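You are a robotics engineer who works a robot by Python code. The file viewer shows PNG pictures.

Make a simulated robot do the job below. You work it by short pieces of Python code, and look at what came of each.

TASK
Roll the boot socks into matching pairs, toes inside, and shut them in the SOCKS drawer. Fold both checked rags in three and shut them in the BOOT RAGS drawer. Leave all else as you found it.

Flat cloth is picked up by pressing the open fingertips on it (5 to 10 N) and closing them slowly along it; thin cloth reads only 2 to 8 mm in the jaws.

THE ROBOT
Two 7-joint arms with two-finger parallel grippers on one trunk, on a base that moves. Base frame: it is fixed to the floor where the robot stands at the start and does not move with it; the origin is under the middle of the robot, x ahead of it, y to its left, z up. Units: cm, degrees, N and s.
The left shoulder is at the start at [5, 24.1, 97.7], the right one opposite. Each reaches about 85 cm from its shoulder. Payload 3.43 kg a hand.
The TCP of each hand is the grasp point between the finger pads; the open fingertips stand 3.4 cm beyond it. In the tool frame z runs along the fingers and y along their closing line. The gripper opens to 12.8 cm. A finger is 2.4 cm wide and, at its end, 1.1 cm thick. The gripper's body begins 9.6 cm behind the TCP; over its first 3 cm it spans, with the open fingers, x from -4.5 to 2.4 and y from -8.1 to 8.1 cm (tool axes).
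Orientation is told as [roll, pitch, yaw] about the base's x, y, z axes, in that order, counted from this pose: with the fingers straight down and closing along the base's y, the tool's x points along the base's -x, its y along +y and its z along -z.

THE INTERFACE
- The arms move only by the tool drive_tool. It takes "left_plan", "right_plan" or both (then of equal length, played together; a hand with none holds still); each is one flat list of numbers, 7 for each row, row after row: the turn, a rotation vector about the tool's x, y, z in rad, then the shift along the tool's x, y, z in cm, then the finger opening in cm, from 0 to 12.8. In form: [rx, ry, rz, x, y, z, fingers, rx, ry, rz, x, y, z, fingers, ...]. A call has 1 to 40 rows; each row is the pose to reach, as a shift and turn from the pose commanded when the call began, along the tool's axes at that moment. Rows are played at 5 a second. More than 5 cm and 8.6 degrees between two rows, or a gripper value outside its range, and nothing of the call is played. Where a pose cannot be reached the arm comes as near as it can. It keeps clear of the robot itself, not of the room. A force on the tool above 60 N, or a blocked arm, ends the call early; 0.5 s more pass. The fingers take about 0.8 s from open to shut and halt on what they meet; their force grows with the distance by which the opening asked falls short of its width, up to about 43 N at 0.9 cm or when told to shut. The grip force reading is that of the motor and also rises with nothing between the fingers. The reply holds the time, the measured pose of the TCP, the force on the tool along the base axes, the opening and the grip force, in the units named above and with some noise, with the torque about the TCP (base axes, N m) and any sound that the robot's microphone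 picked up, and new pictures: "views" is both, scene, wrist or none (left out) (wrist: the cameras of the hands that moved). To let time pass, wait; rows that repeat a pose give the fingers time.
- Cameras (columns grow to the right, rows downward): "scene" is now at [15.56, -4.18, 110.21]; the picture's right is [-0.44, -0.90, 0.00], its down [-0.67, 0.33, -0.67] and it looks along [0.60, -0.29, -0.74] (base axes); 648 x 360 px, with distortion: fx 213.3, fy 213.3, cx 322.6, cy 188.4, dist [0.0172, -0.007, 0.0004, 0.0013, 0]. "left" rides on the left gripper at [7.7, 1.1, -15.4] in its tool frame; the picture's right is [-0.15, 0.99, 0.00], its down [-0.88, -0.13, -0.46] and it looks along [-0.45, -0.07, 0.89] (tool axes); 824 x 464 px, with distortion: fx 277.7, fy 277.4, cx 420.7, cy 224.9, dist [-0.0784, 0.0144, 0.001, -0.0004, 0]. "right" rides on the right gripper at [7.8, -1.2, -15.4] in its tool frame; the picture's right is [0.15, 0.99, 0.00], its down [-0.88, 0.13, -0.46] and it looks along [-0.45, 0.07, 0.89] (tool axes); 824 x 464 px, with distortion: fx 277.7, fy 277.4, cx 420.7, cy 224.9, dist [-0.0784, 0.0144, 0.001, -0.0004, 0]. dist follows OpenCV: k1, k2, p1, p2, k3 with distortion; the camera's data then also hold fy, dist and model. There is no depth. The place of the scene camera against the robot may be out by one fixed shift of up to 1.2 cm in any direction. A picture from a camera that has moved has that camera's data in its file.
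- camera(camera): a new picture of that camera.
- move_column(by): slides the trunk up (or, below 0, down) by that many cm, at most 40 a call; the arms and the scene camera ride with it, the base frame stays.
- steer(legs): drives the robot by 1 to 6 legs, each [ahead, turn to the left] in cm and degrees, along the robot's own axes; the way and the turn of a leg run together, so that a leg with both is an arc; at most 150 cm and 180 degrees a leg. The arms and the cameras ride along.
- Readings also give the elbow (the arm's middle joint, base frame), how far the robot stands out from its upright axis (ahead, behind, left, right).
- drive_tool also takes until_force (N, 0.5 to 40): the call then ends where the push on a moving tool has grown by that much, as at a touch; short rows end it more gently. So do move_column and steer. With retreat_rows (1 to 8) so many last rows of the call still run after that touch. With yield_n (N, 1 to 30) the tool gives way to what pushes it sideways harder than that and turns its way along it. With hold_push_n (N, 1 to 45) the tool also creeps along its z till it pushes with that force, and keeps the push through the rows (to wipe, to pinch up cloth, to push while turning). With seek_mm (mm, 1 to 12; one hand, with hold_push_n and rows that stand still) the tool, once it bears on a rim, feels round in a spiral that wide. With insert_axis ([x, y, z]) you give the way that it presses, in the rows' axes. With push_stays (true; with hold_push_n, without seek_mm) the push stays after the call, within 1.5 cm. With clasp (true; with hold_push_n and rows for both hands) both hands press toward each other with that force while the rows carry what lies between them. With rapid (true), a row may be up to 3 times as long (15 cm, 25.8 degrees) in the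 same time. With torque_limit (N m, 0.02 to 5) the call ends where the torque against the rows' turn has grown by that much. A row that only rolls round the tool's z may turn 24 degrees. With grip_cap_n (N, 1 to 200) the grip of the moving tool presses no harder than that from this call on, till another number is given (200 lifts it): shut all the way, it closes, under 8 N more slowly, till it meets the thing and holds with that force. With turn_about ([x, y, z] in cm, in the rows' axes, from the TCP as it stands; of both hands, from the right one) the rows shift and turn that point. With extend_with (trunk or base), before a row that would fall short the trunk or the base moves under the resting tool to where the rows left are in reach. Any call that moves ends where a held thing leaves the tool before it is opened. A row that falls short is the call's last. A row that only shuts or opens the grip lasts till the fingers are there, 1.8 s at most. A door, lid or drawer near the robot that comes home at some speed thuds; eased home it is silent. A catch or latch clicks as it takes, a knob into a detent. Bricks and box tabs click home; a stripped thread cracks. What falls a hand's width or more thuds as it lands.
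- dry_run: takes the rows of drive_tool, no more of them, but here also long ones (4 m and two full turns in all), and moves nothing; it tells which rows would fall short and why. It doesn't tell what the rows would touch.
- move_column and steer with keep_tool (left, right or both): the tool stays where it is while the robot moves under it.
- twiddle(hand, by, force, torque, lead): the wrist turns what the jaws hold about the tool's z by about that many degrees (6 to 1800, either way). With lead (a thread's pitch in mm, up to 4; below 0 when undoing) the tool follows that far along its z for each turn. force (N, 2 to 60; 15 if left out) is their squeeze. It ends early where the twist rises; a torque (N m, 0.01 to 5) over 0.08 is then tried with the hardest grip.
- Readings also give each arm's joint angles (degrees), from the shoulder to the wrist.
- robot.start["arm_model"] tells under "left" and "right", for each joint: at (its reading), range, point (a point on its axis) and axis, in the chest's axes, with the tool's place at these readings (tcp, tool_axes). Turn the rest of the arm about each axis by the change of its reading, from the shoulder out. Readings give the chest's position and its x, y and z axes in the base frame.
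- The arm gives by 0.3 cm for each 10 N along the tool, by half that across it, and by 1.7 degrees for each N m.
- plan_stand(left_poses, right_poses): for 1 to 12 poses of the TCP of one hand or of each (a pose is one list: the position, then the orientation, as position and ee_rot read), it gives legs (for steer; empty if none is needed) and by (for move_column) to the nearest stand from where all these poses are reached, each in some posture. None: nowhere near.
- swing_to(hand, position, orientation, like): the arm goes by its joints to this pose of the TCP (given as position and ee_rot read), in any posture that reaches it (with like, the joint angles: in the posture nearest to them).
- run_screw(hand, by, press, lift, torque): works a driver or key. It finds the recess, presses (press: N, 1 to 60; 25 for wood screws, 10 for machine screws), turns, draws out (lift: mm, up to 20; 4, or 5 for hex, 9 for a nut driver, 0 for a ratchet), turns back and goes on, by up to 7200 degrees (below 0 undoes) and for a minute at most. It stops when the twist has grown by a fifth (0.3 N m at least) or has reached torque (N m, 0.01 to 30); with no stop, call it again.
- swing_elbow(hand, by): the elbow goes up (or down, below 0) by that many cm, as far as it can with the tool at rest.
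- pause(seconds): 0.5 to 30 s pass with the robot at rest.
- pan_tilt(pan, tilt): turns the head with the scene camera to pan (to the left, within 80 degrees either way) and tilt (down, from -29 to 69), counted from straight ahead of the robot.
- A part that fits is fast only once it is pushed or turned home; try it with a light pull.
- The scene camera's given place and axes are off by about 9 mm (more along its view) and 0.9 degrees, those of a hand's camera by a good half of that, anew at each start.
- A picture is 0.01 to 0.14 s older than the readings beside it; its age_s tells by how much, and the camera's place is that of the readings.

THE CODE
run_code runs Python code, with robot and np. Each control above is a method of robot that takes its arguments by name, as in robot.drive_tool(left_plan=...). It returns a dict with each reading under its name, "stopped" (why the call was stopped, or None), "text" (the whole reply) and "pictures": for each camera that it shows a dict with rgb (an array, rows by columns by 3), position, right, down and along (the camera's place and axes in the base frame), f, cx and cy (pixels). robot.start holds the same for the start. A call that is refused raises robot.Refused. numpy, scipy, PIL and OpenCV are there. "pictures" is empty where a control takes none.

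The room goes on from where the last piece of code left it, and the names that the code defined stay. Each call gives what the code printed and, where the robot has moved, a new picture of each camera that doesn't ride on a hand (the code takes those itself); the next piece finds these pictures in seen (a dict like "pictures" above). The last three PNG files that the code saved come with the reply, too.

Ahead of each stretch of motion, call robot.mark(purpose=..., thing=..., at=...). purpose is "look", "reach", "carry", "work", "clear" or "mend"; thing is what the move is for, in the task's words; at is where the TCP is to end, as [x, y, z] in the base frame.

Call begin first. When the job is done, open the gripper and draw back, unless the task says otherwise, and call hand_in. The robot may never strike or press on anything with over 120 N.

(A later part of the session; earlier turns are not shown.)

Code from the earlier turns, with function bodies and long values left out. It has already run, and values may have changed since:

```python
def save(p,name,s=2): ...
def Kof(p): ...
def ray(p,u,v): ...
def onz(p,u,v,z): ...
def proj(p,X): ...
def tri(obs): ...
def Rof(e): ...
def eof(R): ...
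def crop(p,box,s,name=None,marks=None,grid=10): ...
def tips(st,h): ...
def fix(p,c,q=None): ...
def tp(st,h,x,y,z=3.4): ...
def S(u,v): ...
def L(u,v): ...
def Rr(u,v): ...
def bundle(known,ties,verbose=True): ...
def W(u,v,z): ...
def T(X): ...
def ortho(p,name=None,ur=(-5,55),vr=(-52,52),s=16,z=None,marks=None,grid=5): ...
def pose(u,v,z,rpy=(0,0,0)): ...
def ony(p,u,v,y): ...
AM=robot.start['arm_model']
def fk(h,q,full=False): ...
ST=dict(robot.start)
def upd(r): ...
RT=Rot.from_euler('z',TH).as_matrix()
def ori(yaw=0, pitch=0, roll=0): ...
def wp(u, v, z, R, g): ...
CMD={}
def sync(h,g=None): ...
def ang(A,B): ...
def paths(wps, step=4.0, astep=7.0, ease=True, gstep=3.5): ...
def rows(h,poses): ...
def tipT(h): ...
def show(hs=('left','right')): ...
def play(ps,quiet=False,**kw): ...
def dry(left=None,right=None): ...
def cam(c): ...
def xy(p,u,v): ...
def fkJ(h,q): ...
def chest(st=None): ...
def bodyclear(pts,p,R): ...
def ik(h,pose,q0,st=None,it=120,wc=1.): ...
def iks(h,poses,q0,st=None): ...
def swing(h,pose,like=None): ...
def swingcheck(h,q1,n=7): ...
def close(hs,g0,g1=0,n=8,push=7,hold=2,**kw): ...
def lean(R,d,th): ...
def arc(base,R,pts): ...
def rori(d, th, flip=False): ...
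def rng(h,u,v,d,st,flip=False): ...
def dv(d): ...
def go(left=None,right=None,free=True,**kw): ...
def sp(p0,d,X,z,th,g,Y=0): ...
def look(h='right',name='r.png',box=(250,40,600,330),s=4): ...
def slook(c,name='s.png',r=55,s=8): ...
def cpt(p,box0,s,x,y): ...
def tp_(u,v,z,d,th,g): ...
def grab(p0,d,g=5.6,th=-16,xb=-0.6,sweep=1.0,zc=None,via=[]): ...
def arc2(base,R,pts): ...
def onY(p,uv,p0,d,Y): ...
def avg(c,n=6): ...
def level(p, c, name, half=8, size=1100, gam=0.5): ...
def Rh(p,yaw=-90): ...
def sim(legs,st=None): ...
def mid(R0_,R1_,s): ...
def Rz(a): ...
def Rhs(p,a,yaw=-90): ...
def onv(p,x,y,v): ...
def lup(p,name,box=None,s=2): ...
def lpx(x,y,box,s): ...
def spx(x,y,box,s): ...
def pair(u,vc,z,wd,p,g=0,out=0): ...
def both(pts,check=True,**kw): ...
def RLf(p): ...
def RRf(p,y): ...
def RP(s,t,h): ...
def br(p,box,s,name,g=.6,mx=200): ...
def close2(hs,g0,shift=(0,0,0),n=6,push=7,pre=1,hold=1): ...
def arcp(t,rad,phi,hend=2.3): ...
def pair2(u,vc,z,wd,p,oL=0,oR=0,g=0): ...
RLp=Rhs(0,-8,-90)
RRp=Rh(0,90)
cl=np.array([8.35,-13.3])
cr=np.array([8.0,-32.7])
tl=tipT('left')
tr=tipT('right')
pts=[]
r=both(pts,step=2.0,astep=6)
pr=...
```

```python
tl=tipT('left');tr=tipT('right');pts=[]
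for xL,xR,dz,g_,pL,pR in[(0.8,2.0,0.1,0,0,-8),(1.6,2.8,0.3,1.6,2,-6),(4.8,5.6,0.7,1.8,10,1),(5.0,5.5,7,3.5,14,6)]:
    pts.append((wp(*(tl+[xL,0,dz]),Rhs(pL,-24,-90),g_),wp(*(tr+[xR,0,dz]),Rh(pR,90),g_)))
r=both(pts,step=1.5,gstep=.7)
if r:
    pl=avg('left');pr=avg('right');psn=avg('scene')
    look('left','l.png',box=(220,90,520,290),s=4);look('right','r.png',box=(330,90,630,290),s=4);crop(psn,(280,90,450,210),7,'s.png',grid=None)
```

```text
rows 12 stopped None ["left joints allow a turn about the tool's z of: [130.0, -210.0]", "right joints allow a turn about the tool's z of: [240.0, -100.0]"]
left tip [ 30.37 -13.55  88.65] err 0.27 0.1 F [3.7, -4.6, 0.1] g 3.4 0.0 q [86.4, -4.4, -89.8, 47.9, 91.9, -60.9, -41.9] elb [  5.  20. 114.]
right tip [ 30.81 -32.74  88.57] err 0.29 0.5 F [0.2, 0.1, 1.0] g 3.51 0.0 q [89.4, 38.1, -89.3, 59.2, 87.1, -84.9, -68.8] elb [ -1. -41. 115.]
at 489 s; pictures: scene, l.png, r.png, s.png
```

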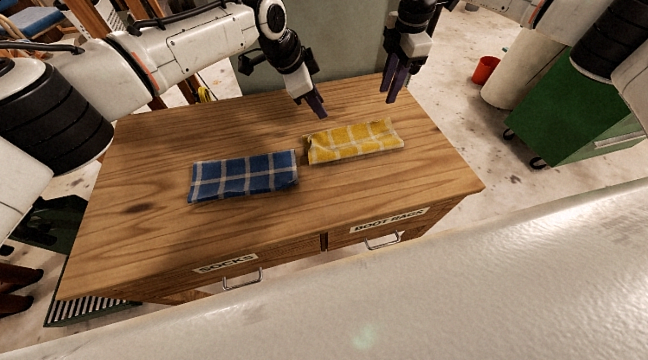

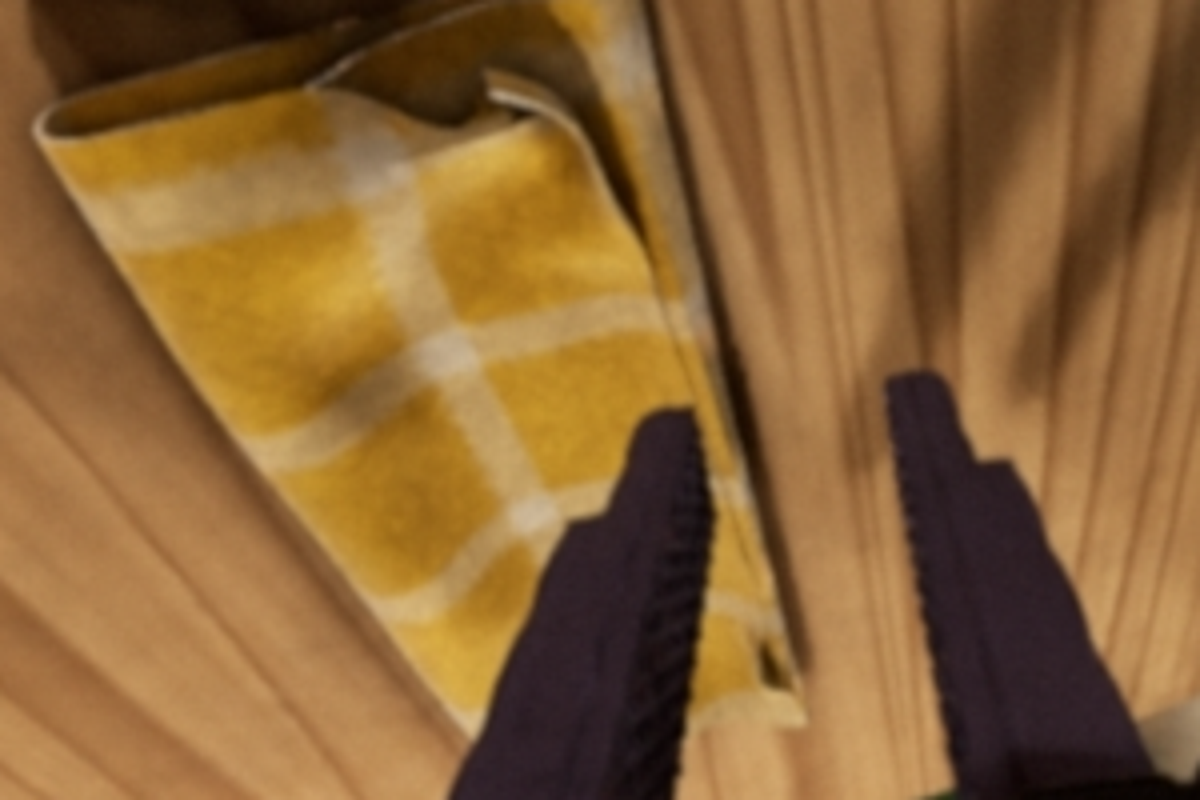

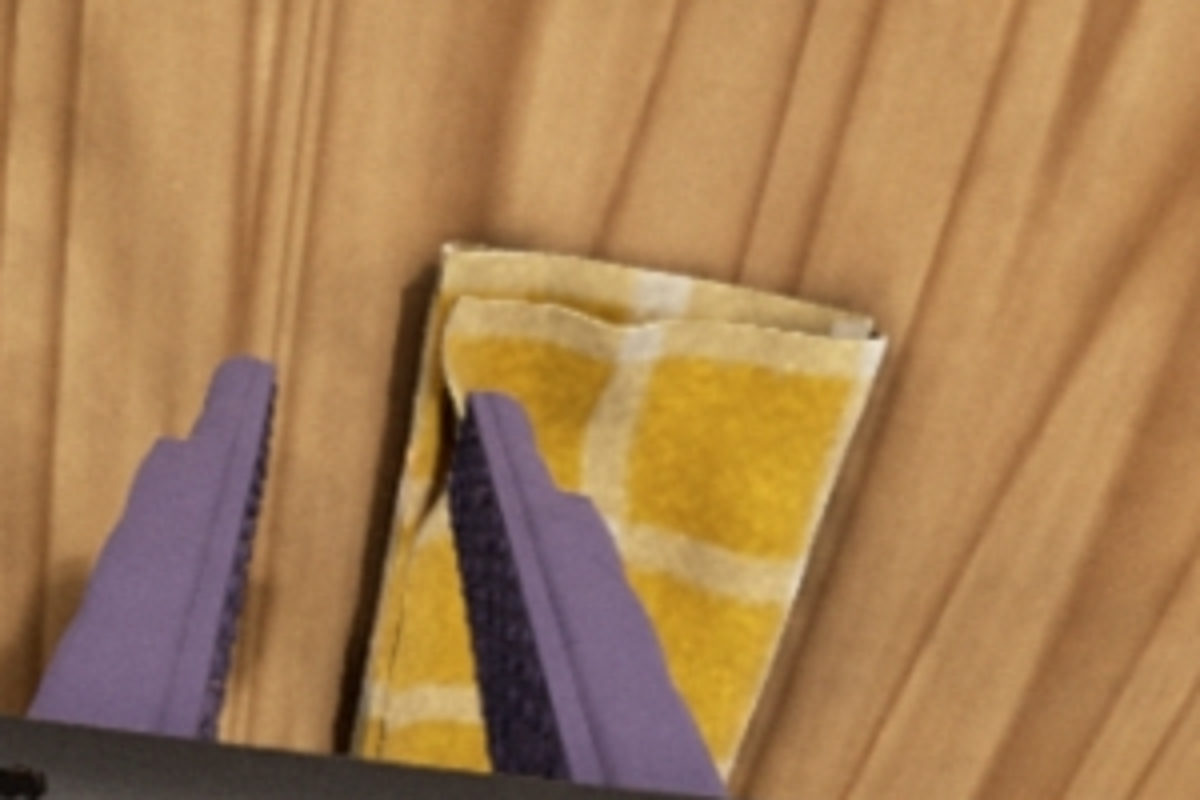

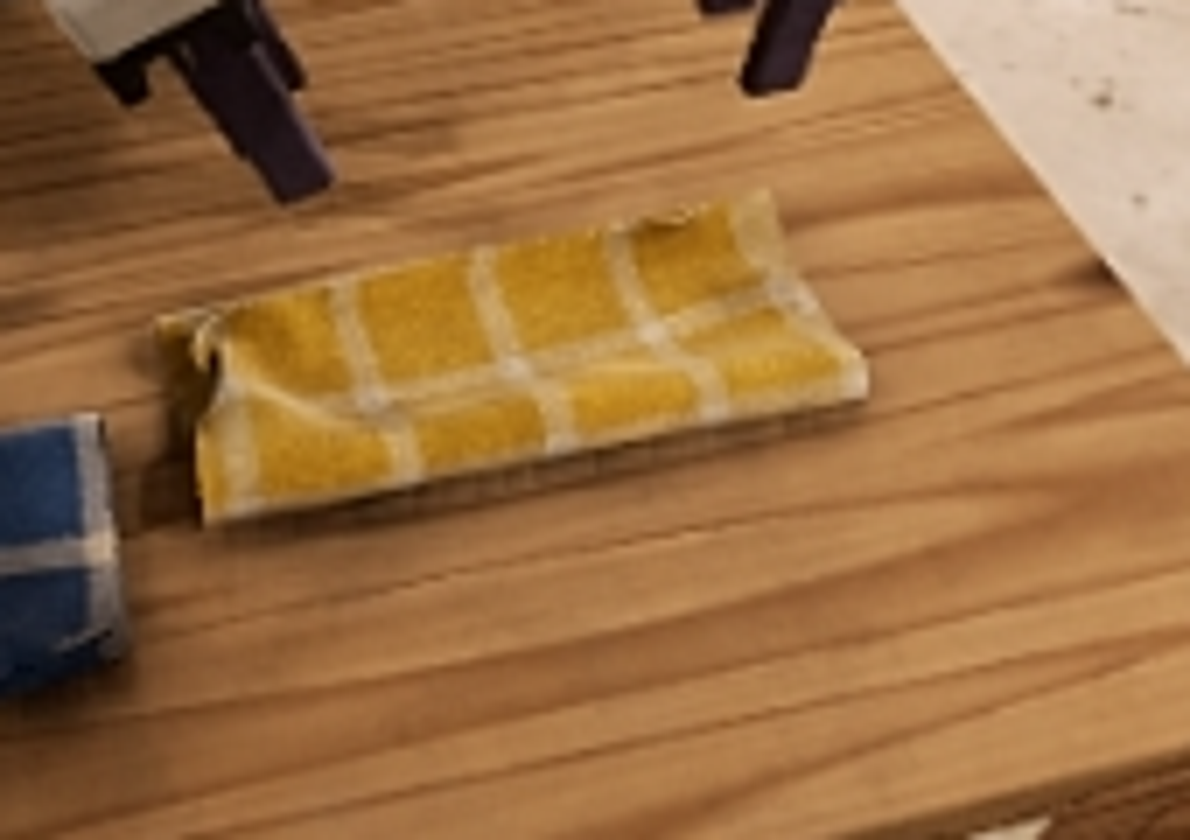

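```python
sb=(280,90);lb=(220,90)
for nm,a,b in[('tip',(488,75),(203,360)),('s1 x',(375,170),(235,410)),('edge bend',(560,112),(215,318)),('near corner',(35,130),(205,520)),('edge x2',(660,312),(343,285))]:
    X,e=tri([(pl,*spx(*a,lb,4)),(psn,*spx(*b,sb,7))]);print(nm,T(X).round(1),e)
ortho(psn,'o.png',ur=(6,38),vr=(-40,28),s=20,z=81,grid=2)
st=(-44.2,1.2,-8,115.8);ql=np.array(ST['left_joint angles']);qr=np.array(ST['right_joint angles'])
iks('left',[wp(23.7,-9.1,80.8,ori(0,25),4),wp(-8,-13,63,ori(0,6),0),wp(21,22.7,80.8,ori(-5,15),4)],ql,st)
iks('right',[wp(23.7,-33.8,80.8,ori(0,25),4),wp(-8,-34,63,ori(0,6),0),wp(19.3,-2.2,80.8,ori(-5,18),4)],qr,st)
```

```text
tip [27.1 -8.7 81. ] [0.05, 0.05]
s1 x [24.2 -9.6 80.9] [0.34, 0.34]
edge bend [28.2 -9.5 82. ] [0.05, 0.05]
near corner [18.9 -7.  80.9] [0.19, 0.19]
edge x2 [ 29.  -15.2  81.6] [0.1, 0.1]
left [ 77. -10. -84.  33.  55. -69.  56.] err 0.0 0.0 body 7.4 elb [ -8.  13. 109.]
left [ 50.  -5. -91.  71.  45. -81.  89.] err 0.0 0.0 body 7.7 elb [-13.  16.  96.]
left [ 73.  43. -79.  75.  70. -74.  36.] err 0.0 0.0 body 20.0 elb [-10.  41. 109.]
right [ 72.  27. -73.  51.  65. -63.  16.] err 0.0 0.0 body 16.4 elb [-17. -39. 108.]
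right [ 39.  56. -73. 100.  54. -64.  39.] err 0.0 0.0 body 22.2 elb [-34. -50. 102.]
right [ 78. -10. -86.  40.  63. -73.  50.] err 0.0 0.0 body 7.5 elb [-12. -20. 110.]
at 489 s; pictures: o.png
```

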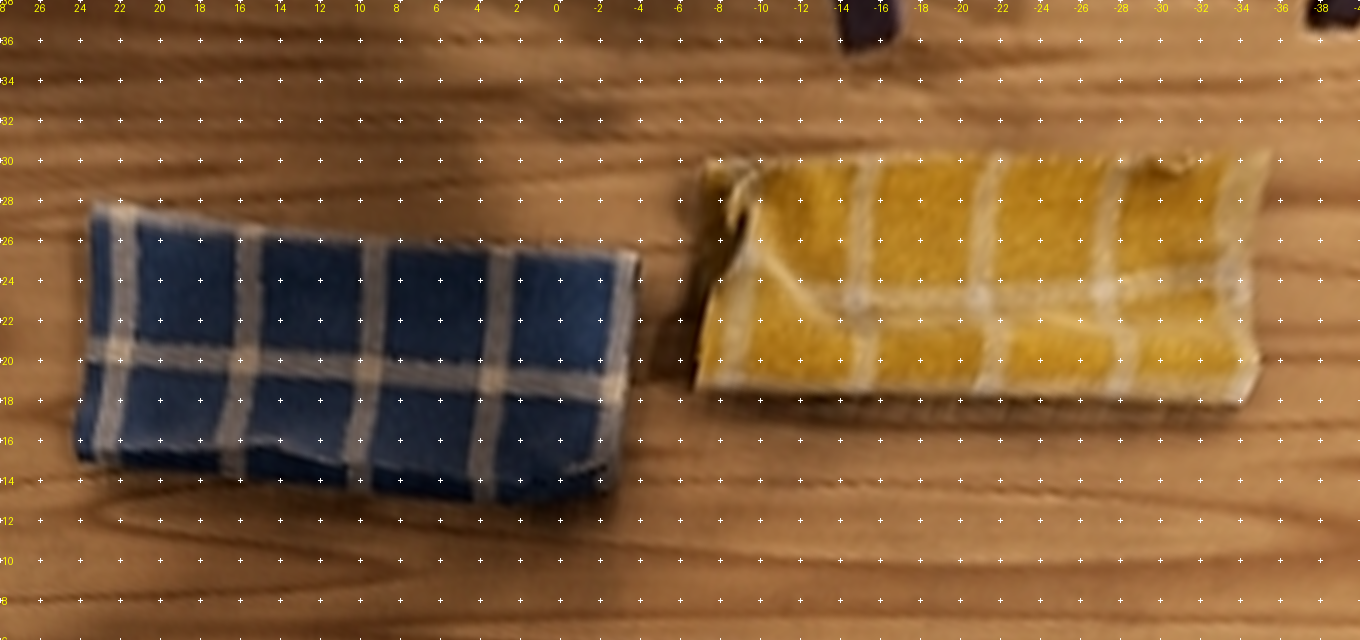

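```python
R2=Rhs(64,30,90);z2=RT.T@R2[:,2];g2=np.array([-2.8,-25.5,62.9])+1.5*z2;pre=g2-7*z2
robot.mark(purpose='reach',thing='BOOT RAGS drawer handle',at=[float(x) for x in wp(*g2,R2,0)[0]])
r=upd(robot.steer(legs=[[-13,-8]]));print(r['stopped'],ST['robot x, y, heading'],T(ST['chest position']).round(1));sync('left');sync('right');show()
Rc=CMD['right'][1];RLc=CMD['left'][1];RLe=ori(-5,22)
Rw=[wp(0,-36,88,mid(Rc,R2,.03),3.6),wp(-10,-32,82,mid(Rc,R2,.1),3.6),wp(-11,-29.5,72,mid(Rc,R2,.45),3.6),wp(*pre,R2,3.6)]
tl=tipT('left');tgt=np.array([16,-8,91])
Lw=[wp(*(tl+(tgt-tl)*s),mid(RLc,RLe,s),3.6) for s in(.3,.55,.8,1)]
ps=paths({'right':Rw+[wp(*g2,R2,3),wp(*(g2+[-19.5,0,0]),R2,3)]});r=robot.dry_run(right_plan=rows('right',ps['right']));print(len(ps['right']),r['text'])
r=both(list(zip(Lw,Rw)))
if r:
    pr=avg('right');psn=avg('scene');save(pr,'r.png',2);crop(psn,(260,160,460,300),5,'s.png',grid=None)
```

```text
None [5.76, -9.11, -23.9] [-43.9   1.2 115.6]
left tip [ 15.04 -21.17  88.52] err 0.0 0.0 F [2.4, -4.5, -0.3] g 3.4 0.1 q [86.3, -4.5, -89.7, 47.7, 91.9, -60.8, -42.1] elb [ -6.  16. 114.]
right tip [ 12.8  -40.26  88.57] err 0.0 0.0 F [0.8, -0.5, -0.2] g 3.51 0.0 q [89.3, 38.4, -89.1, 59.4, 87.1, -84.7, -68.9] elb [-20. -45. 115.]
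29 every row is in reach
rows 18 stopped None ["left joints allow a turn about the tool's z of: [240.0, -100.0]", "right joints allow a turn about the tool's z of: [80.0, -290.0]"]
left tip [15.95 -8.05 91.06] err 0.11 0.3 F [-0.4, -2.8, 1.1] g 3.4 0.1 q [95.0, 5.3, -97.0, 70.7, 75.8, -77.9, 71.2] elb [ -5.  21. 118.]
right tip [ -7.15 -28.22  64.99] err 0.09 0.3 F [0.6, 0.8, -1.3] g 3.51 0.0 q [19.1, 63.1, -85.5, 87.8, -122.8, -34.5, 96.3] elb [-41. -51. 101.]
at 495 s; pictures: scene, r.png, s.png
```

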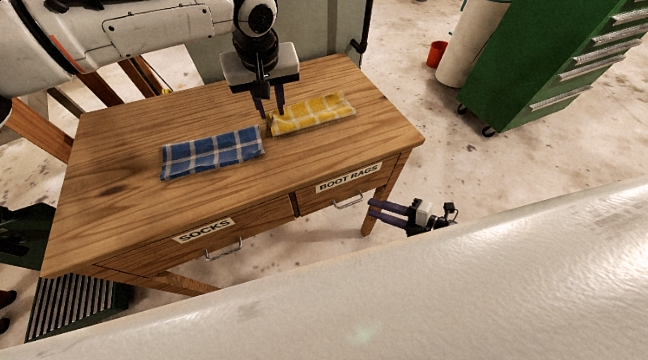

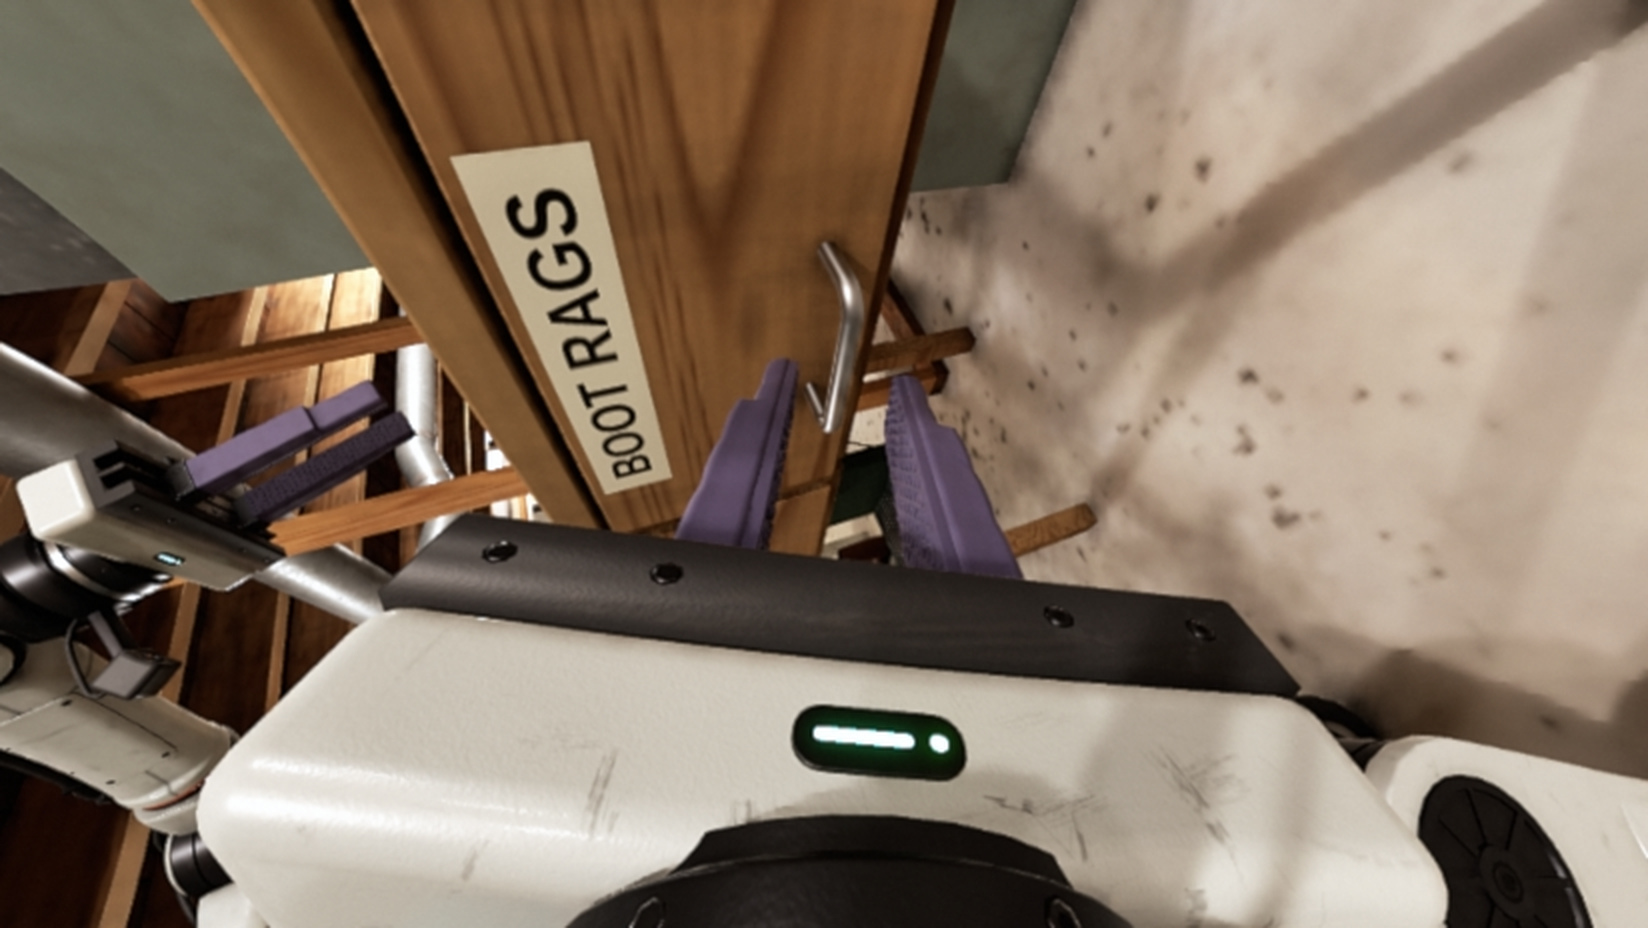

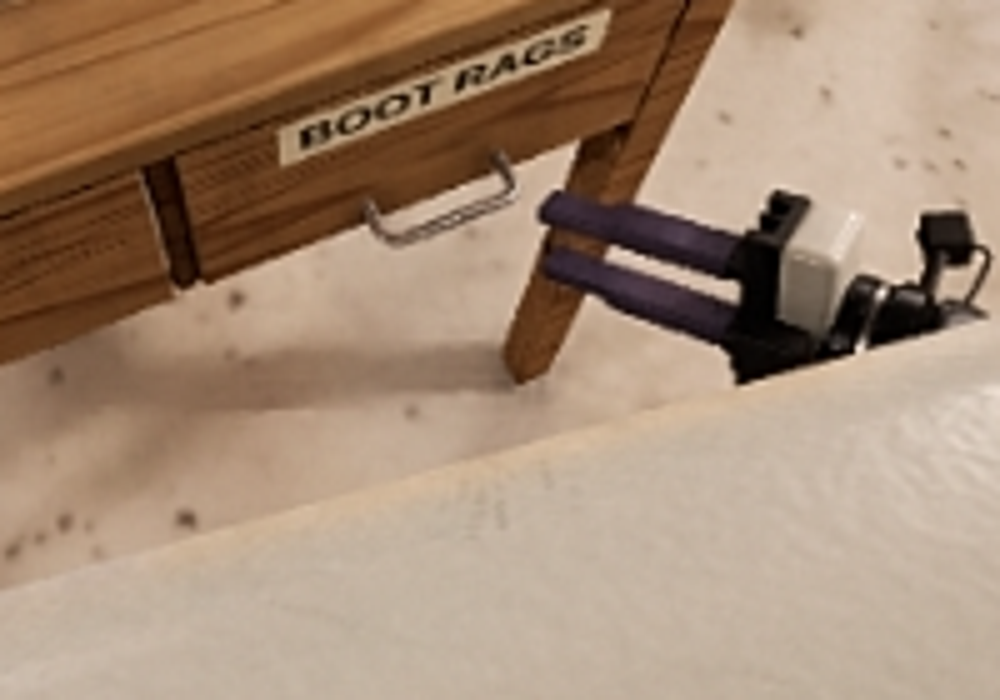

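```python
Xs=[]
for (a,b),(c,d) in [((851,300),(514,192)),((828,430),(390,240))]:
    X,e=tri([(pr,a/2-.25,b/2-.25),(psn,260+c/5-.4,160+d/5-.4)]);print(T(X).round(2),e);Xs.append(T(X))
bar=np.mean(Xs,0)
if abs(bar[0]+2.8)<.7 and abs(bar[2]-62.9)<.8:
    g2=np.array([(bar[0]-2.8)/2,-25.5,(bar[2]+62.9)/2])+1.5*z2
    go(right=[wp(*g2,R2,3.0)],step=2.5)
    r=close(['right'],3.0,0,n=1,push=None,hold=1);TSH=tipT('right')
    if ST['right_grip_width']>0.5:
        robot.mark(purpose='work',thing='BOOT RAGS drawer',at=[float(x) for x in wp(*(g2+[-19.8,0,0]),R2,0)[0]])
        go(right=[wp(*(g2+[-19.8,0,0]),R2,0)],step=2.0,free=False,yield_n=8)
psn=avg('scene');save(psn,'s.png',2)
```

```text
[ -2.7  -28.47  62.9 ] [0.01, 0.01]
[ -2.85 -19.07  63.07] [0.11, 0.11]
rows 5 stopped None ["right joints allow a turn about the tool's z of: [80.0, -290.0]"]
right tip [ -1.59 -24.79  62.43] err 0.08 0.3 F [0.6, 0.9, -1.1] g 3.0 0.0 q [23.8, 52.6, -85.2, 79.1, -122.8, -29.2, 97.3] elb [-37. -48.  97.]
rows 3 stopped None ["right joints allow a turn about the tool's z of: [80.0, -290.0]"]
right tip [ -1.71 -24.79  62.22] err 0.15 0.5 F [-2.3, 0.3, -0.6] g 0.97 42.9 q [23.8, 52.5, -85.3, 79.0, -122.7, -29.1, 97.3] elb [-37. -48.  97.]
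rows 12 stopped None ["right joints allow a turn about the tool's z of: [90.0, -280.0]"]
right tip [-20.53 -24.81  62.26] err 0.88 0.7 F [13.7, 0.1, -7.5] g 0.97 42.7 q [0.8, 63.1, -86.1, 91.2, -117.4, -47.7, 78.6] elb [-46. -50. 100.]
at 500 s; pictures: scene, s.png
```

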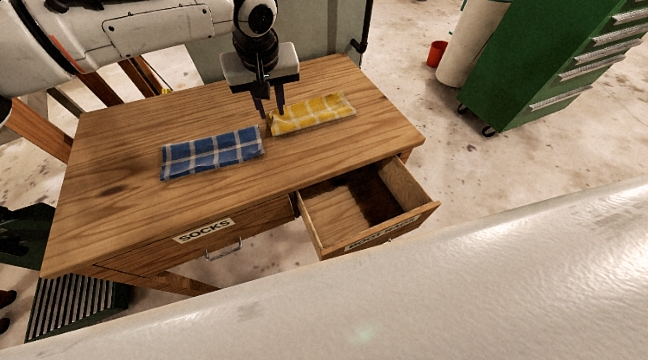

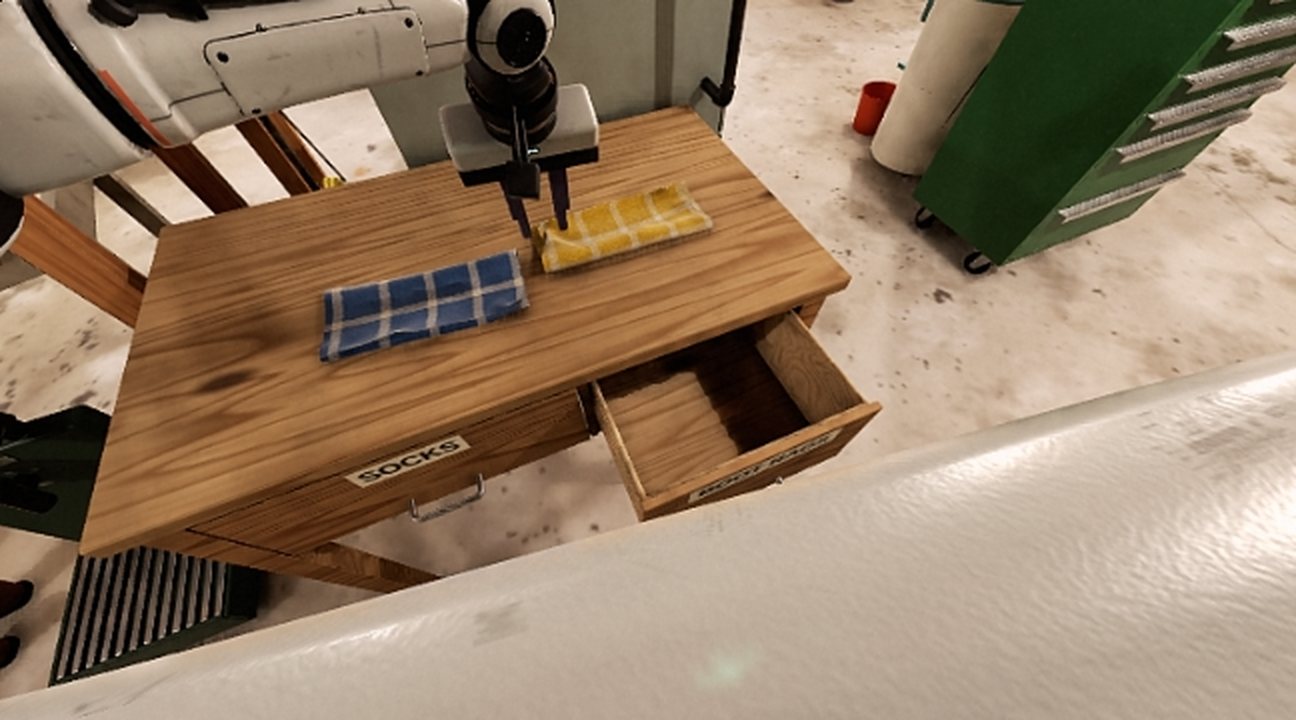

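```python
import time
show()
print(CMD)
```

```text
left tip [16.02 -8.06 90.98] err 0.08 0.2 F [-0.8, -1.4, 1.5] g 3.4 0.1 q [95.0, 5.3, -97.0, 70.7, 75.8, -77.9, 71.2] elb [ -5.  21. 118.]
right tip [-20.53 -24.81  62.26] err 0.0 0.0 F [13.7, 0.1, -7.5] g 0.97 42.7 q [0.8, 63.1, -86.1, 91.2, -117.4, -47.7, 78.6] elb [-46. -50. 100.]
{'left': (array([ 59.71, -34.15,  94.15]), array([[-0.87,  0.36,  0.35],
       [ 0.33,  0.93, -0.13],
       [-0.37, -0.  , -0.93]]), np.float64(3.6)), 'right': (array([ 18.16, -41.71,  63.56]), array([[ 0.19, -0.42,  0.89],
       [-0.96,  0.11,  0.26],
       [-0.21, -0.9 , -0.38]]), np.float64(0.0))}
at 500 s; pictures: none, as the robot has not moved
```

```python
p=avg('scene')
save(p,'s.png',2)
pl=avg('left',3); save(pl,'l.png',2)
```

```text
at 500 s; pictures: s.png, l.png
```

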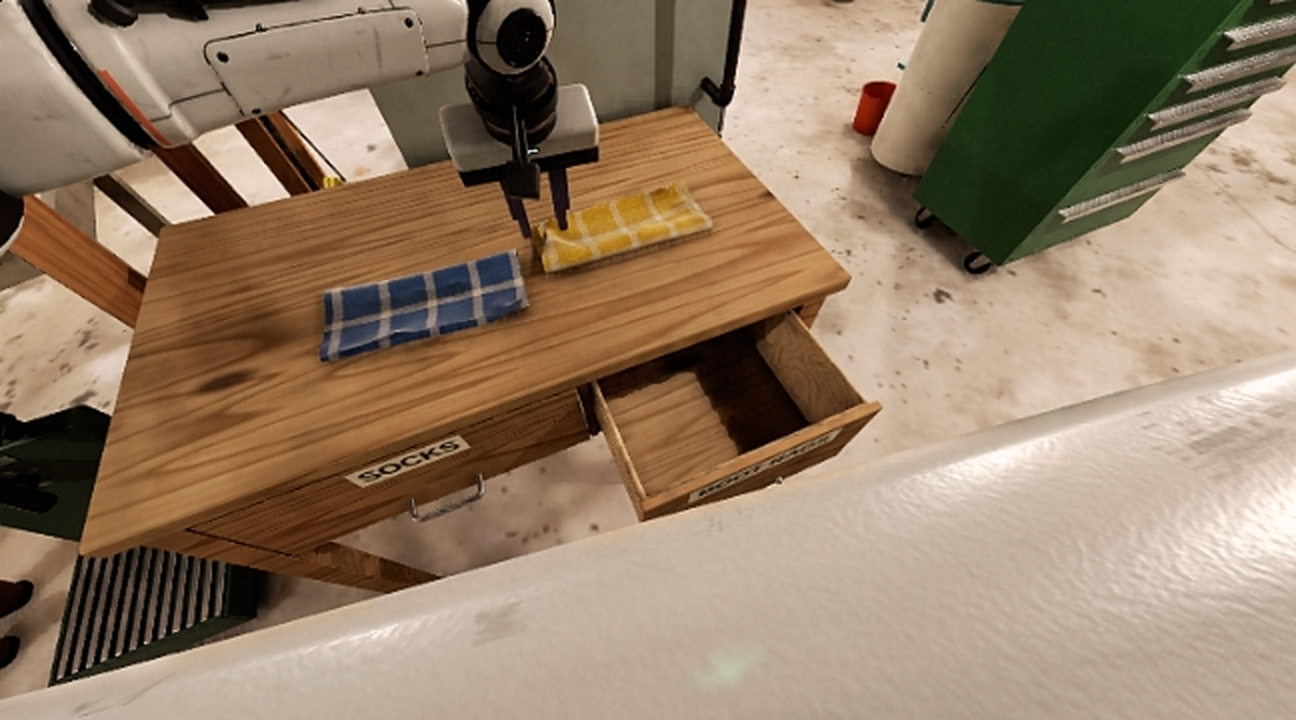

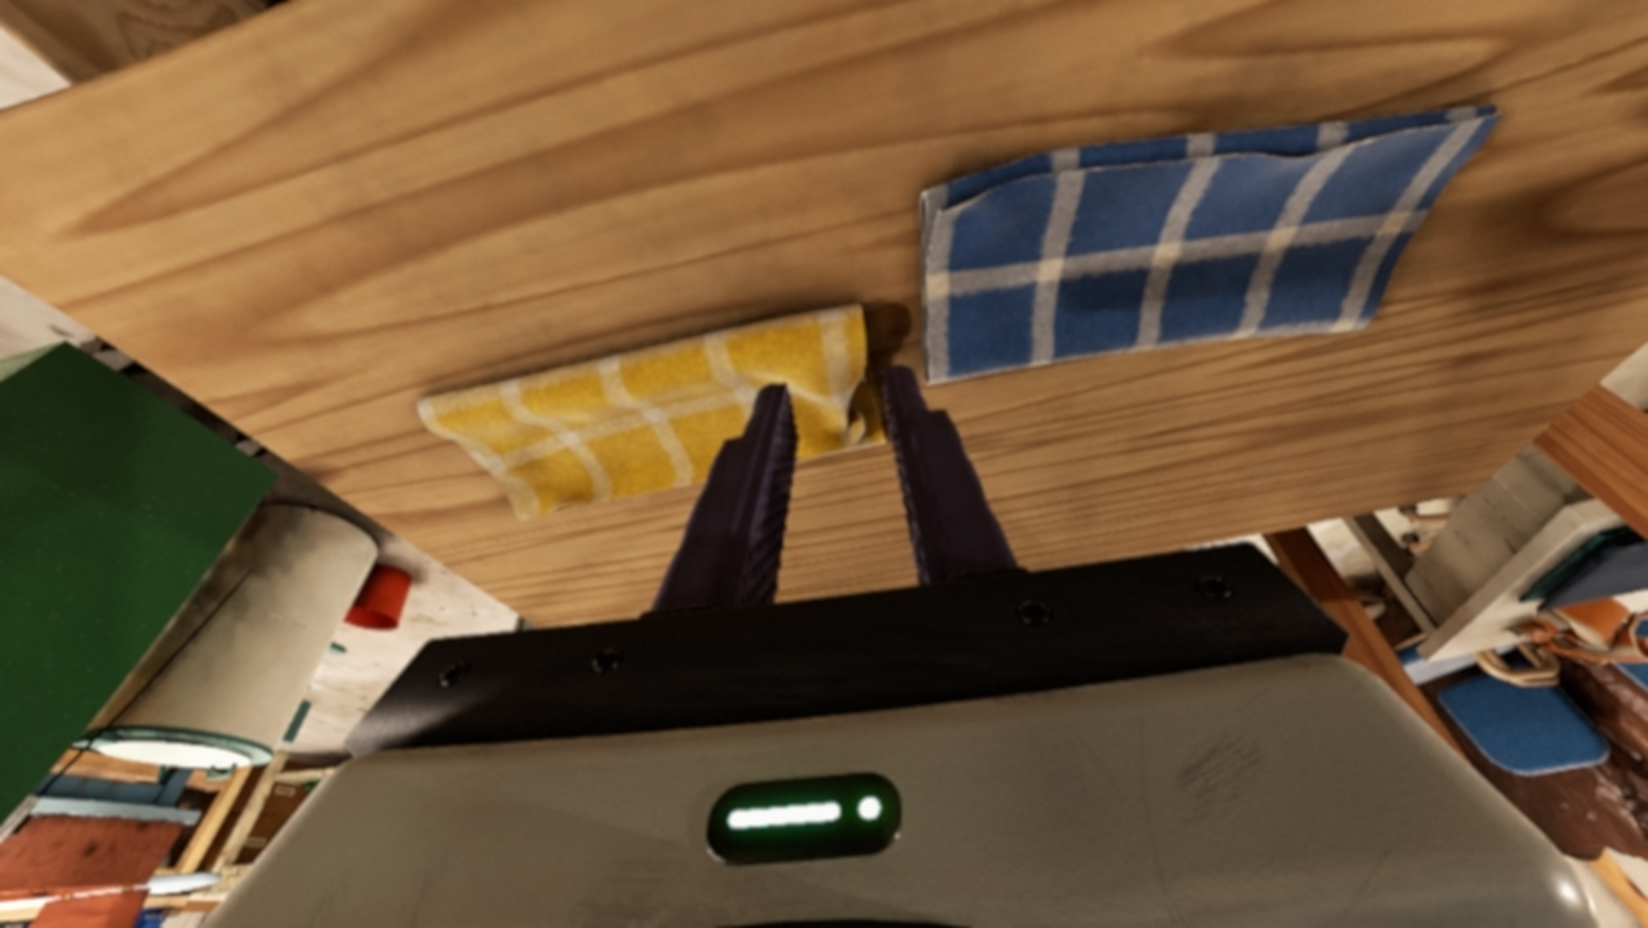

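```python
ortho(p,'o.png',ur=(-25,10),vr=(-50,0),s=20,z=75)
print(RT.T@R2)
t0=tipT('right');zt=RT.T@R2[:,2];print(zt)
pre=t0-6*zt;print(pre)
sync('right')
RY=ori(0,25)
w=[wp(*t0,R2,3.2),wp(*pre,R2,3.2),wp(-26,-34,73,Rhs(56,30,85),3.2),wp(-21,-38,82,Rhs(44,26,72),3.2),wp(-5,-38,88,mid(Rhs(44,26,72),RY,0.55),3.6),wp(16,-34.5,90,RY,3.8)]
ps=paths({'right':w});print(len(ps['right']))
r=robot.dry_run(right_plan=rows('right',ps['right'][:40]));print(r['text'])
iks('right',w,np.array(ST['right_joints'] if 'right_joints' in ST else [0.8, 63.1, -86.1, 91.2, -117.4, -47.7, 78.6]))
print([k for k in ST])
```

```text
[[ 0.45 -0.44  0.78]
 [-0.87  0.    0.5 ]
 [-0.22 -0.9  -0.38]]
[ 0.78  0.5  -0.38]
[-25.2  -27.81  64.54]
22
every row is in reach
right [   6.   63.  -93.   91. -115.  -50.   79.] err 0.0 0.0 body 16.5 elb [-45. -50. 100.]
right [   1.   70.  -93.   93. -119.  -56.   80.] err 0.0 0.0 body 19.6 elb [-46. -52. 103.]
right [ -12.   91.  -79.  108. -123.  -54.   97.] err 0.0 0.0 body 25.6 elb [-47. -54. 114.]
right [ -20.  116.  -65.  124. -111.  -50.  118.] err 0.0 0.0 body 24.4 elb [-41. -52. 127.]
right [-13. 120. -22. 134.  18. -16.  64.] err 0.0 0.0 body 23.7 elb [-41. -51. 130.]
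right [-62. 144.  41.  83. 105. -42.  32.] err 0.0 0.0 body 18.6 elb [-21. -44. 127.]
['stopped', 'text', 'clock', 'left_position', 'left_ee_rot', 'left_contact_force', 'left_wrist_torque', 'left_grip_width', 'left_grasp_force', 'left_joint angles', 'left_elbow', 'right_position', 'right_ee_rot', 'right_contact_force', 'right_wrist_torque', 'right_grip_width', 'right_grasp_force', 'right_joint angles', 'right_elbow', 'trunk travel left (down, up)', 'robot x, y, heading', 'stands out', 'chest position', 'chest axes', 'head pan, tilt', 'pictures', 'arm_model', "left joints allow a turn about the tool's z of", "right joints allow a turn about the tool's z of", 'stopped in row 8 (left hand)', 'left_mean force', 'right_mean force', 'left hand out of reach, approached as far as the arm can', 'stopped in row 10 (right hand)', 'stopped in leg 1', 'heard', 'stopped in row 7 (left hand)']
at 500 s; pictures: scene, o.png
```

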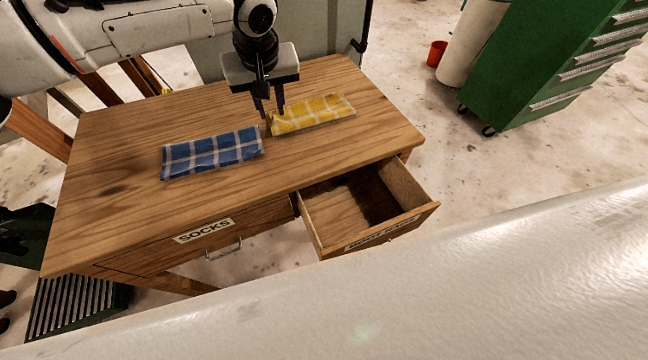

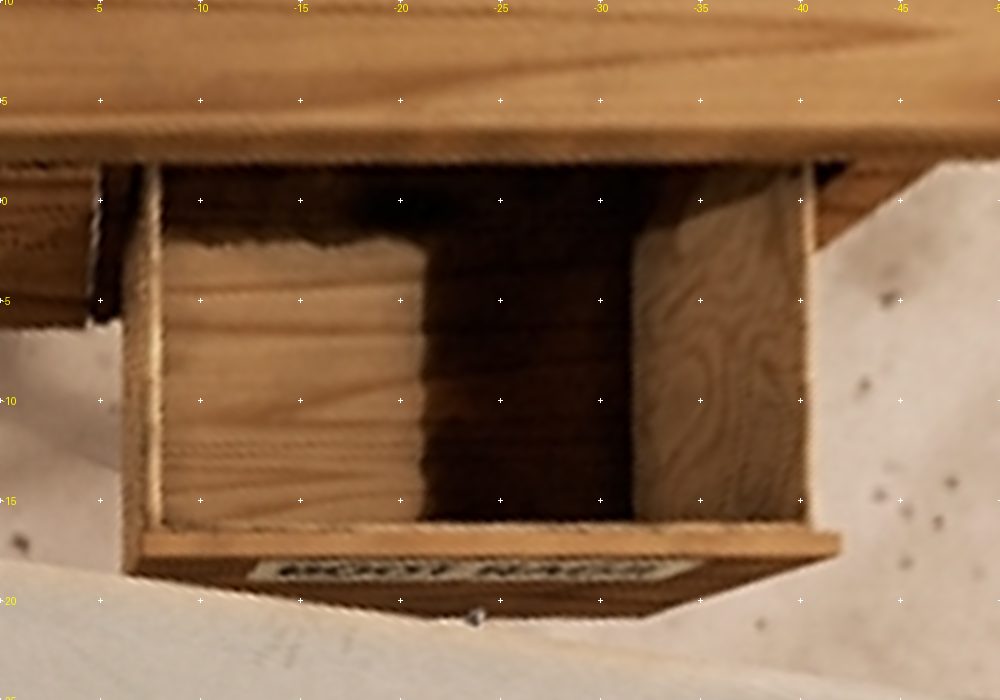

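```python
robot.mark(purpose='clear',thing='BOOT RAGS drawer handle',at=[float(x) for x in wp(*pre,R2,3.2)[0]])
sync('right',0.97);sync('left',3.6)
c=CMD['right']
r=play({'right':[(c[0],c[1],3.2)]},quiet=True)
sync('right',3.2);show(['right'])
RYL=ori(0,25,-4);RYR=ori(0,25,4)
L0=CMD['left']
wr=[wp(*pre,R2,3.2),wp(-26,-34,73,Rhs(56,30,85),3.2),wp(-21,-38,82,Rhs(44,26,72),3.2),wp(-5,-38,88,mid(Rhs(44,26,72),RYR,0.55),3.6),wp(14,-34.5,88,RYR,3.9),wp(22.5,-33.8,84.5,RYR,3.9)]
wl=[L0,L0,L0,L0,wp(18,-8.3,89,mid(L0[1],RYL,.6),3.8),wp(22.5,-8.7,84.5,RYL,3.9)]
robot.mark(purpose='reach',thing='yellow checked rag',at=[float(x) for x in wr[-1][0]])
r=both(list(zip(wl,wr)))
if r is not None:
    pl=avg('left',3);pr=avg('right',3)
    a=ortho(pl,None,ur=(12,36),vr=(-20,2),s=30,z=80.5,grid=2);b=ortho(pr,None,ur=(12,36),vr=(-44,-22),s=30,z=80.5,grid=2)
    ortho(pl,'a.png',ur=(12,36),vr=(-20,2),s=36,z=80.5,grid=2);ortho(pr,'b.png',ur=(12,36),vr=(-44,-22),s=36,z=80.5,grid=2)
```

```text
right tip [-20.58 -24.75  62.27] err 0.0 0.0 F [0.4, 1.3, -1.6] g 3.16 0.0 q [0.8, 63.0, -86.1, 91.2, -117.4, -47.6, 78.5] elb [-46. -50. 100.]
23 right hand would fall short: row 21, 22, 23 (row 21: joint 1, 2 at its end (1 is at the shoulder); short by 0.7 cm and 0.0 degrees; another posture of the arm reaches the last pose; with extend_with the robot looks for a place from which the rows are in reach)
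at 502 s; pictures: scene
```

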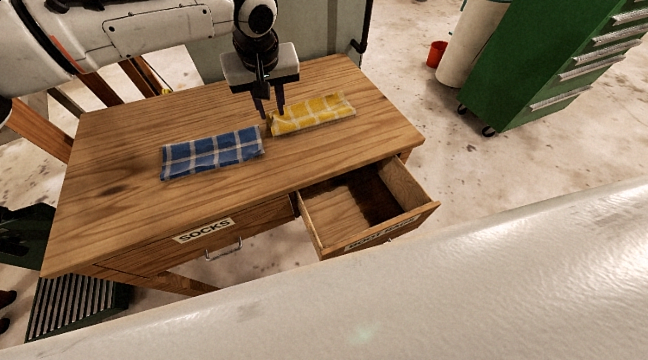

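```python
for h in('left','right'):
    print(h,[ (j['range']) for j in AM[h]['joints']] if 'joints' in AM[h] else AM[h])
qn=np.array(ST['right_joint angles']);print(qn)
for seed in([-95,20,97,70,-75,-60,-70],[95,20,-97,70,75,-60,70],[60,40,-90,80,-100,-40,70],[60,40,-60,80,60,-60,70],[-60,40,60,80,-60,-60,-60]):
    iks('right',[wp(23.7,-33.8,81,RYR,3)],np.array(seed,float))
```

```text
left {'at': [107.92, 2.05, -87.66, 76.3, 106.82, -97.01, 75.66], 'range': [[-66.0, 170.0], [-23.0, 147.0], [-147.0, 147.0], [2.0, 144.0], [-164.0, 164.0], [-115.0, 115.0], [-172.0, 172.0]], 'point': [[5.0, 17.68, 0.0], [5.0, 24.12, 0.0], [13.84, 24.45, 2.86], [34.52, 23.23, 9.63], [38.72, 14.54, 11.37], [43.74, -5.08, 13.84], [43.74, -5.07, 8.34]], 'axis': [[0.0, -1.0, 0.0], [-0.3076, 0.0, 0.9515], [-0.9509, -0.0358, -0.3074], [0.3087, -0.0408, -0.9503], [-0.2461, 0.9616, -0.1213], [-0.9688, -0.2479, 0.0004], [0.0006, -0.0006, 1.0]], 'slides': [False, False, False, False, False, False, False], 'tcp': [43.73, -5.06, -9.76], 'tool_axes': [[-1.0, -0.0003, 0.0006], [-0.0003, 1.0, 0.0006], [-0.0006, 0.0006, -1.0]]}
right {'at': [2.86, 112.44, 13.59, 118.04, 117.53, -93.2, 30.91], 'range': [[-66.0, 170.0], [-23.0, 147.0], [-147.0, 147.0], [2.0, 144.0], [-164.0, 164.0], [-115.0, 115.0], [-172.0, 172.0]], 'point': [[5.0, -17.67, 0.0], [5.0, -24.11, 0.0], [4.82, -32.71, 3.55], [6.33, -52.59, 12.35], [15.42, -49.21, 13.8], [32.89, -38.73, 14.92], [32.88, -38.73, 9.42]], 'axis': [[0.0, -1.0, 0.0], [-0.9988, 0.0, -0.0498], [-0.019, -0.9243, 0.3812], [-0.2794, 0.371, 0.8856], [0.8563, 0.5136, 0.055], [0.5144, -0.8575, -0.0004], [-0.0009, 0.0, -1.0]], 'slides': [False, False, False, False, False, False, False], 'tcp': [32.87, -38.73, -8.68], 'tool_axes': [[-1.0, -0.0009, 0.0009], [-0.0009, 1.0, 0.0],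 [-0.0009, 0.0, -1.0]]}
[   0.8   63.   -86.1   91.2 -117.4  -47.6   78.5]
right [ 55.   7.  -5.  50.  16. -80.  -8.] err 0.0 0.0 body 12.1 elb [-17. -31. 100.]
right [ 73.  28. -73.  50.  71. -61.  13.] err 0.0 0.0 body 16.7 elb [-17. -40. 108.]
right [ 70.  27. -68.  50.  67. -63.  13.] err 0.0 0.0 body 16.5 elb [-17. -40. 107.]
right [ 70.  27. -66.  50.  66. -64.  12.] err 0.0 0.0 body 16.5 elb [-17. -39. 107.]
right [ 56.  12. -17.  50.  27. -78.  -2.] err 0.0 0.0 body 13.3 elb [-17. -33. 100.]
at 502 s; pictures: none, as the robot has not moved
```

```python
def follow(h,poses,q0,it=25):
    out=[];q=np.array(q0,float);mx=0
    for P_ in poses:
        q,e,a,bc,el=ik(h,P_,q,None,it=it,wc=0.5);out.append((q,e,a,bc,el))
    return out
cands={}
cands['A']=[wp(*pre,R2,3.2),wp(-25.5,-38,70,Rhs(50,24,75),3.2),wp(-19,-46,79,Rhs(36,14,50),3.2),wp(-3,-44,86,ori(20,24,6),3.6),wp(14,-35.5,87,RYR,3.9),wp(22.5,-33.8,84.5,RYR,3.9)]
cands['B']=[wp(*pre,R2,3.2),wp(-25,-34,72,Rhs(48,24,75),3.2),wp(-19,-39,80,Rhs(30,14,50),3.2),wp(-3,-39,85,ori(20,18,6),3.6),wp(14,-35,86.5,RYR,3.9),wp(22.5,-33.8,84.5,RYR,3.9)]
cands['C']=[wp(*pre,R2,3.2),wp(-25,-36,71,Rhs(44,20,85),3.2),wp(-19,-43,79,Rhs(20,8,70),3.2),wp(-3,-42,84.5,ori(35,8,0),3.6),wp(14,-35,86,ori(8,20,4),3.9),wp(22.5,-33.8,84.5,RYR,3.9)]
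for k,w in cands.items():
    ps=paths({'right':w});r=robot.dry_run(right_plan=rows('right',ps['right'][:40]));print(k,len(ps['right']),r['text'])
    o=follow('right',ps['right'],qn)
    for x in o[::3]+[o[-1]]: print('   ',x[0].round(0),'%.1f %.1f %.1f'%x[1:4],x[4].round(0))
```

```text
A 25 right hand would fall short: row 14, 15, 16, 17, 18, 19, 20, 21, 22, 23, 24, 25 (row 14: joint 2, 7 at its end (1 is at the shoulder); short by 2.9 cm and 6.0 degrees; another posture of the arm reaches the last pose; with extend_with the robot looks for a place from which the rows are in reach)
    [   0.   65.  -88.   92. -118.  -50.   79.] 0.0 0.0 17.1 [-46. -50. 101.]
    [  -2.   80.  -90.   99. -117.  -55.   93.] 0.0 0.0 24.3 [-47. -53. 108.]
    [  -2.   98.  -85.  110. -112.  -48.  115.] 0.0 0.0 25.6 [-47. -54. 118.]
    [  -5.  114.  -71.  121. -101.  -33.  135.] 0.0 0.0 24.7 [-45. -52. 126.]
    [-28. 136. -43. 123. -94. -29. 171.] 0.0 0.1 21.4 [-34. -47. 134.]
    [-42. 146. -31. 116. -98. -33. 171.] 5.0 35.9 19.2 [-27. -44. 133.]
    [-43. 134.  10. 100. -46.  24. 171.] 0.0 0.0 21.1 [-29. -47. 130.]
    [-54. 146.   9.  86. -19.  18. 171.] 8.0 10.8 18.7 [-23. -43. 129.]
    [-65. 146.  17.  66. -22.  26. 171.] 14.6 11.8 18.6 [-21. -44. 125.]
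    [-65. 146.  17.  66. -22.  26. 171.] 14.6 11.8 18.6 [-21. -44. 125.]
B 24 right hand would fall short: row 20, 21, 22, 23, 24 (row 20: joint 2, 7 at its end (1 is at the shoulder); short by 3.2 cm and 4.0 degrees; another posture of the arm reaches the last pose; with extend_with the robot looks for a place from which the rows are in reach)
    [   0.   65.  -88.   92. -118.  -51.   79.] 0.0 0.0 17.3 [-46. -50. 101.]
    [  -2.   82.  -89.  106. -114.  -51.   88.] 0.0 0.0 22.2 [-47. -53. 109.]
    [  -3.  101.  -84.  123. -102.  -41.  101.] 0.0 0.0 25.2 [-46. -54. 119.]
    [  3. 114. -73. 135. -73. -22. 105.] 0.0 0.0 24.6 [-47. -52. 127.]
    [-15. 127. -36. 133. -23.  -6.  99.] 0.0 0.0 22.9 [-40. -50. 132.]
    [-34. 142.  -9. 113. -15.  16. 131.] 0.0 0.0 19.7 [-30. -45. 135.]
    [-47. 146.   9.  99. -33.  20. 171.] 0.5 1.1 18.7 [-25. -43. 132.]
    [-59. 146.  12.  79. -19.  20. 171.] 11.3 11.8 18.6 [-22. -44. 127.]
    [-65. 146.  17.  66. -22.  26. 171.] 14.6 11.8 18.6 [-21. -44. 125.]
C 24 right hand would fall short: row 21, 22, 23, 24 (row 21: joint 2, 7 at its end (1 is at the shoulder); short by 3.6 cm and 6.0 degrees; another posture of the arm reaches the last pose; with extend_with the robot looks for a place from which the rows are in reach)
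    [   0.   65.  -88.   92. -118.  -51.   79.] 0.0 0.0 17.2 [-46. -50. 101.]
    [  -2.   83.  -88.  108. -111.  -46.   82.] 0.0 0.0 22.6 [-47. -54. 110.]
    [  0. 105. -80. 125. -94. -26.  89.] 0.0 0.0 25.3 [-46. -54. 122.]
    [-13. 123. -48. 131. -46.  -6.  78.] 0.0 0.0 23.6 [-42. -51. 130.]
    [-29. 140. -24. 124. -26.   6.  98.] 0.0 0.0 20.4 [-33. -46. 135.]
    [-40. 139.   3. 103. -47.  35. 147.] 0.0 0.0 20.3 [-29. -46. 132.]
    [-52. 146.  16.  89. -39.  35. 164.] 0.0 0.0 18.5 [-23. -43. 130.]
    [-63. 146.  19.  73. -28.  29. 171.] 9.2 6.9 18.5 [-21. -43. 126.]
    [-65. 146.  17.  66. -22.  26. 171.] 14.6 11.8 18.6 [-21. -44. 125.]
at 502 s; pictures: scene
```

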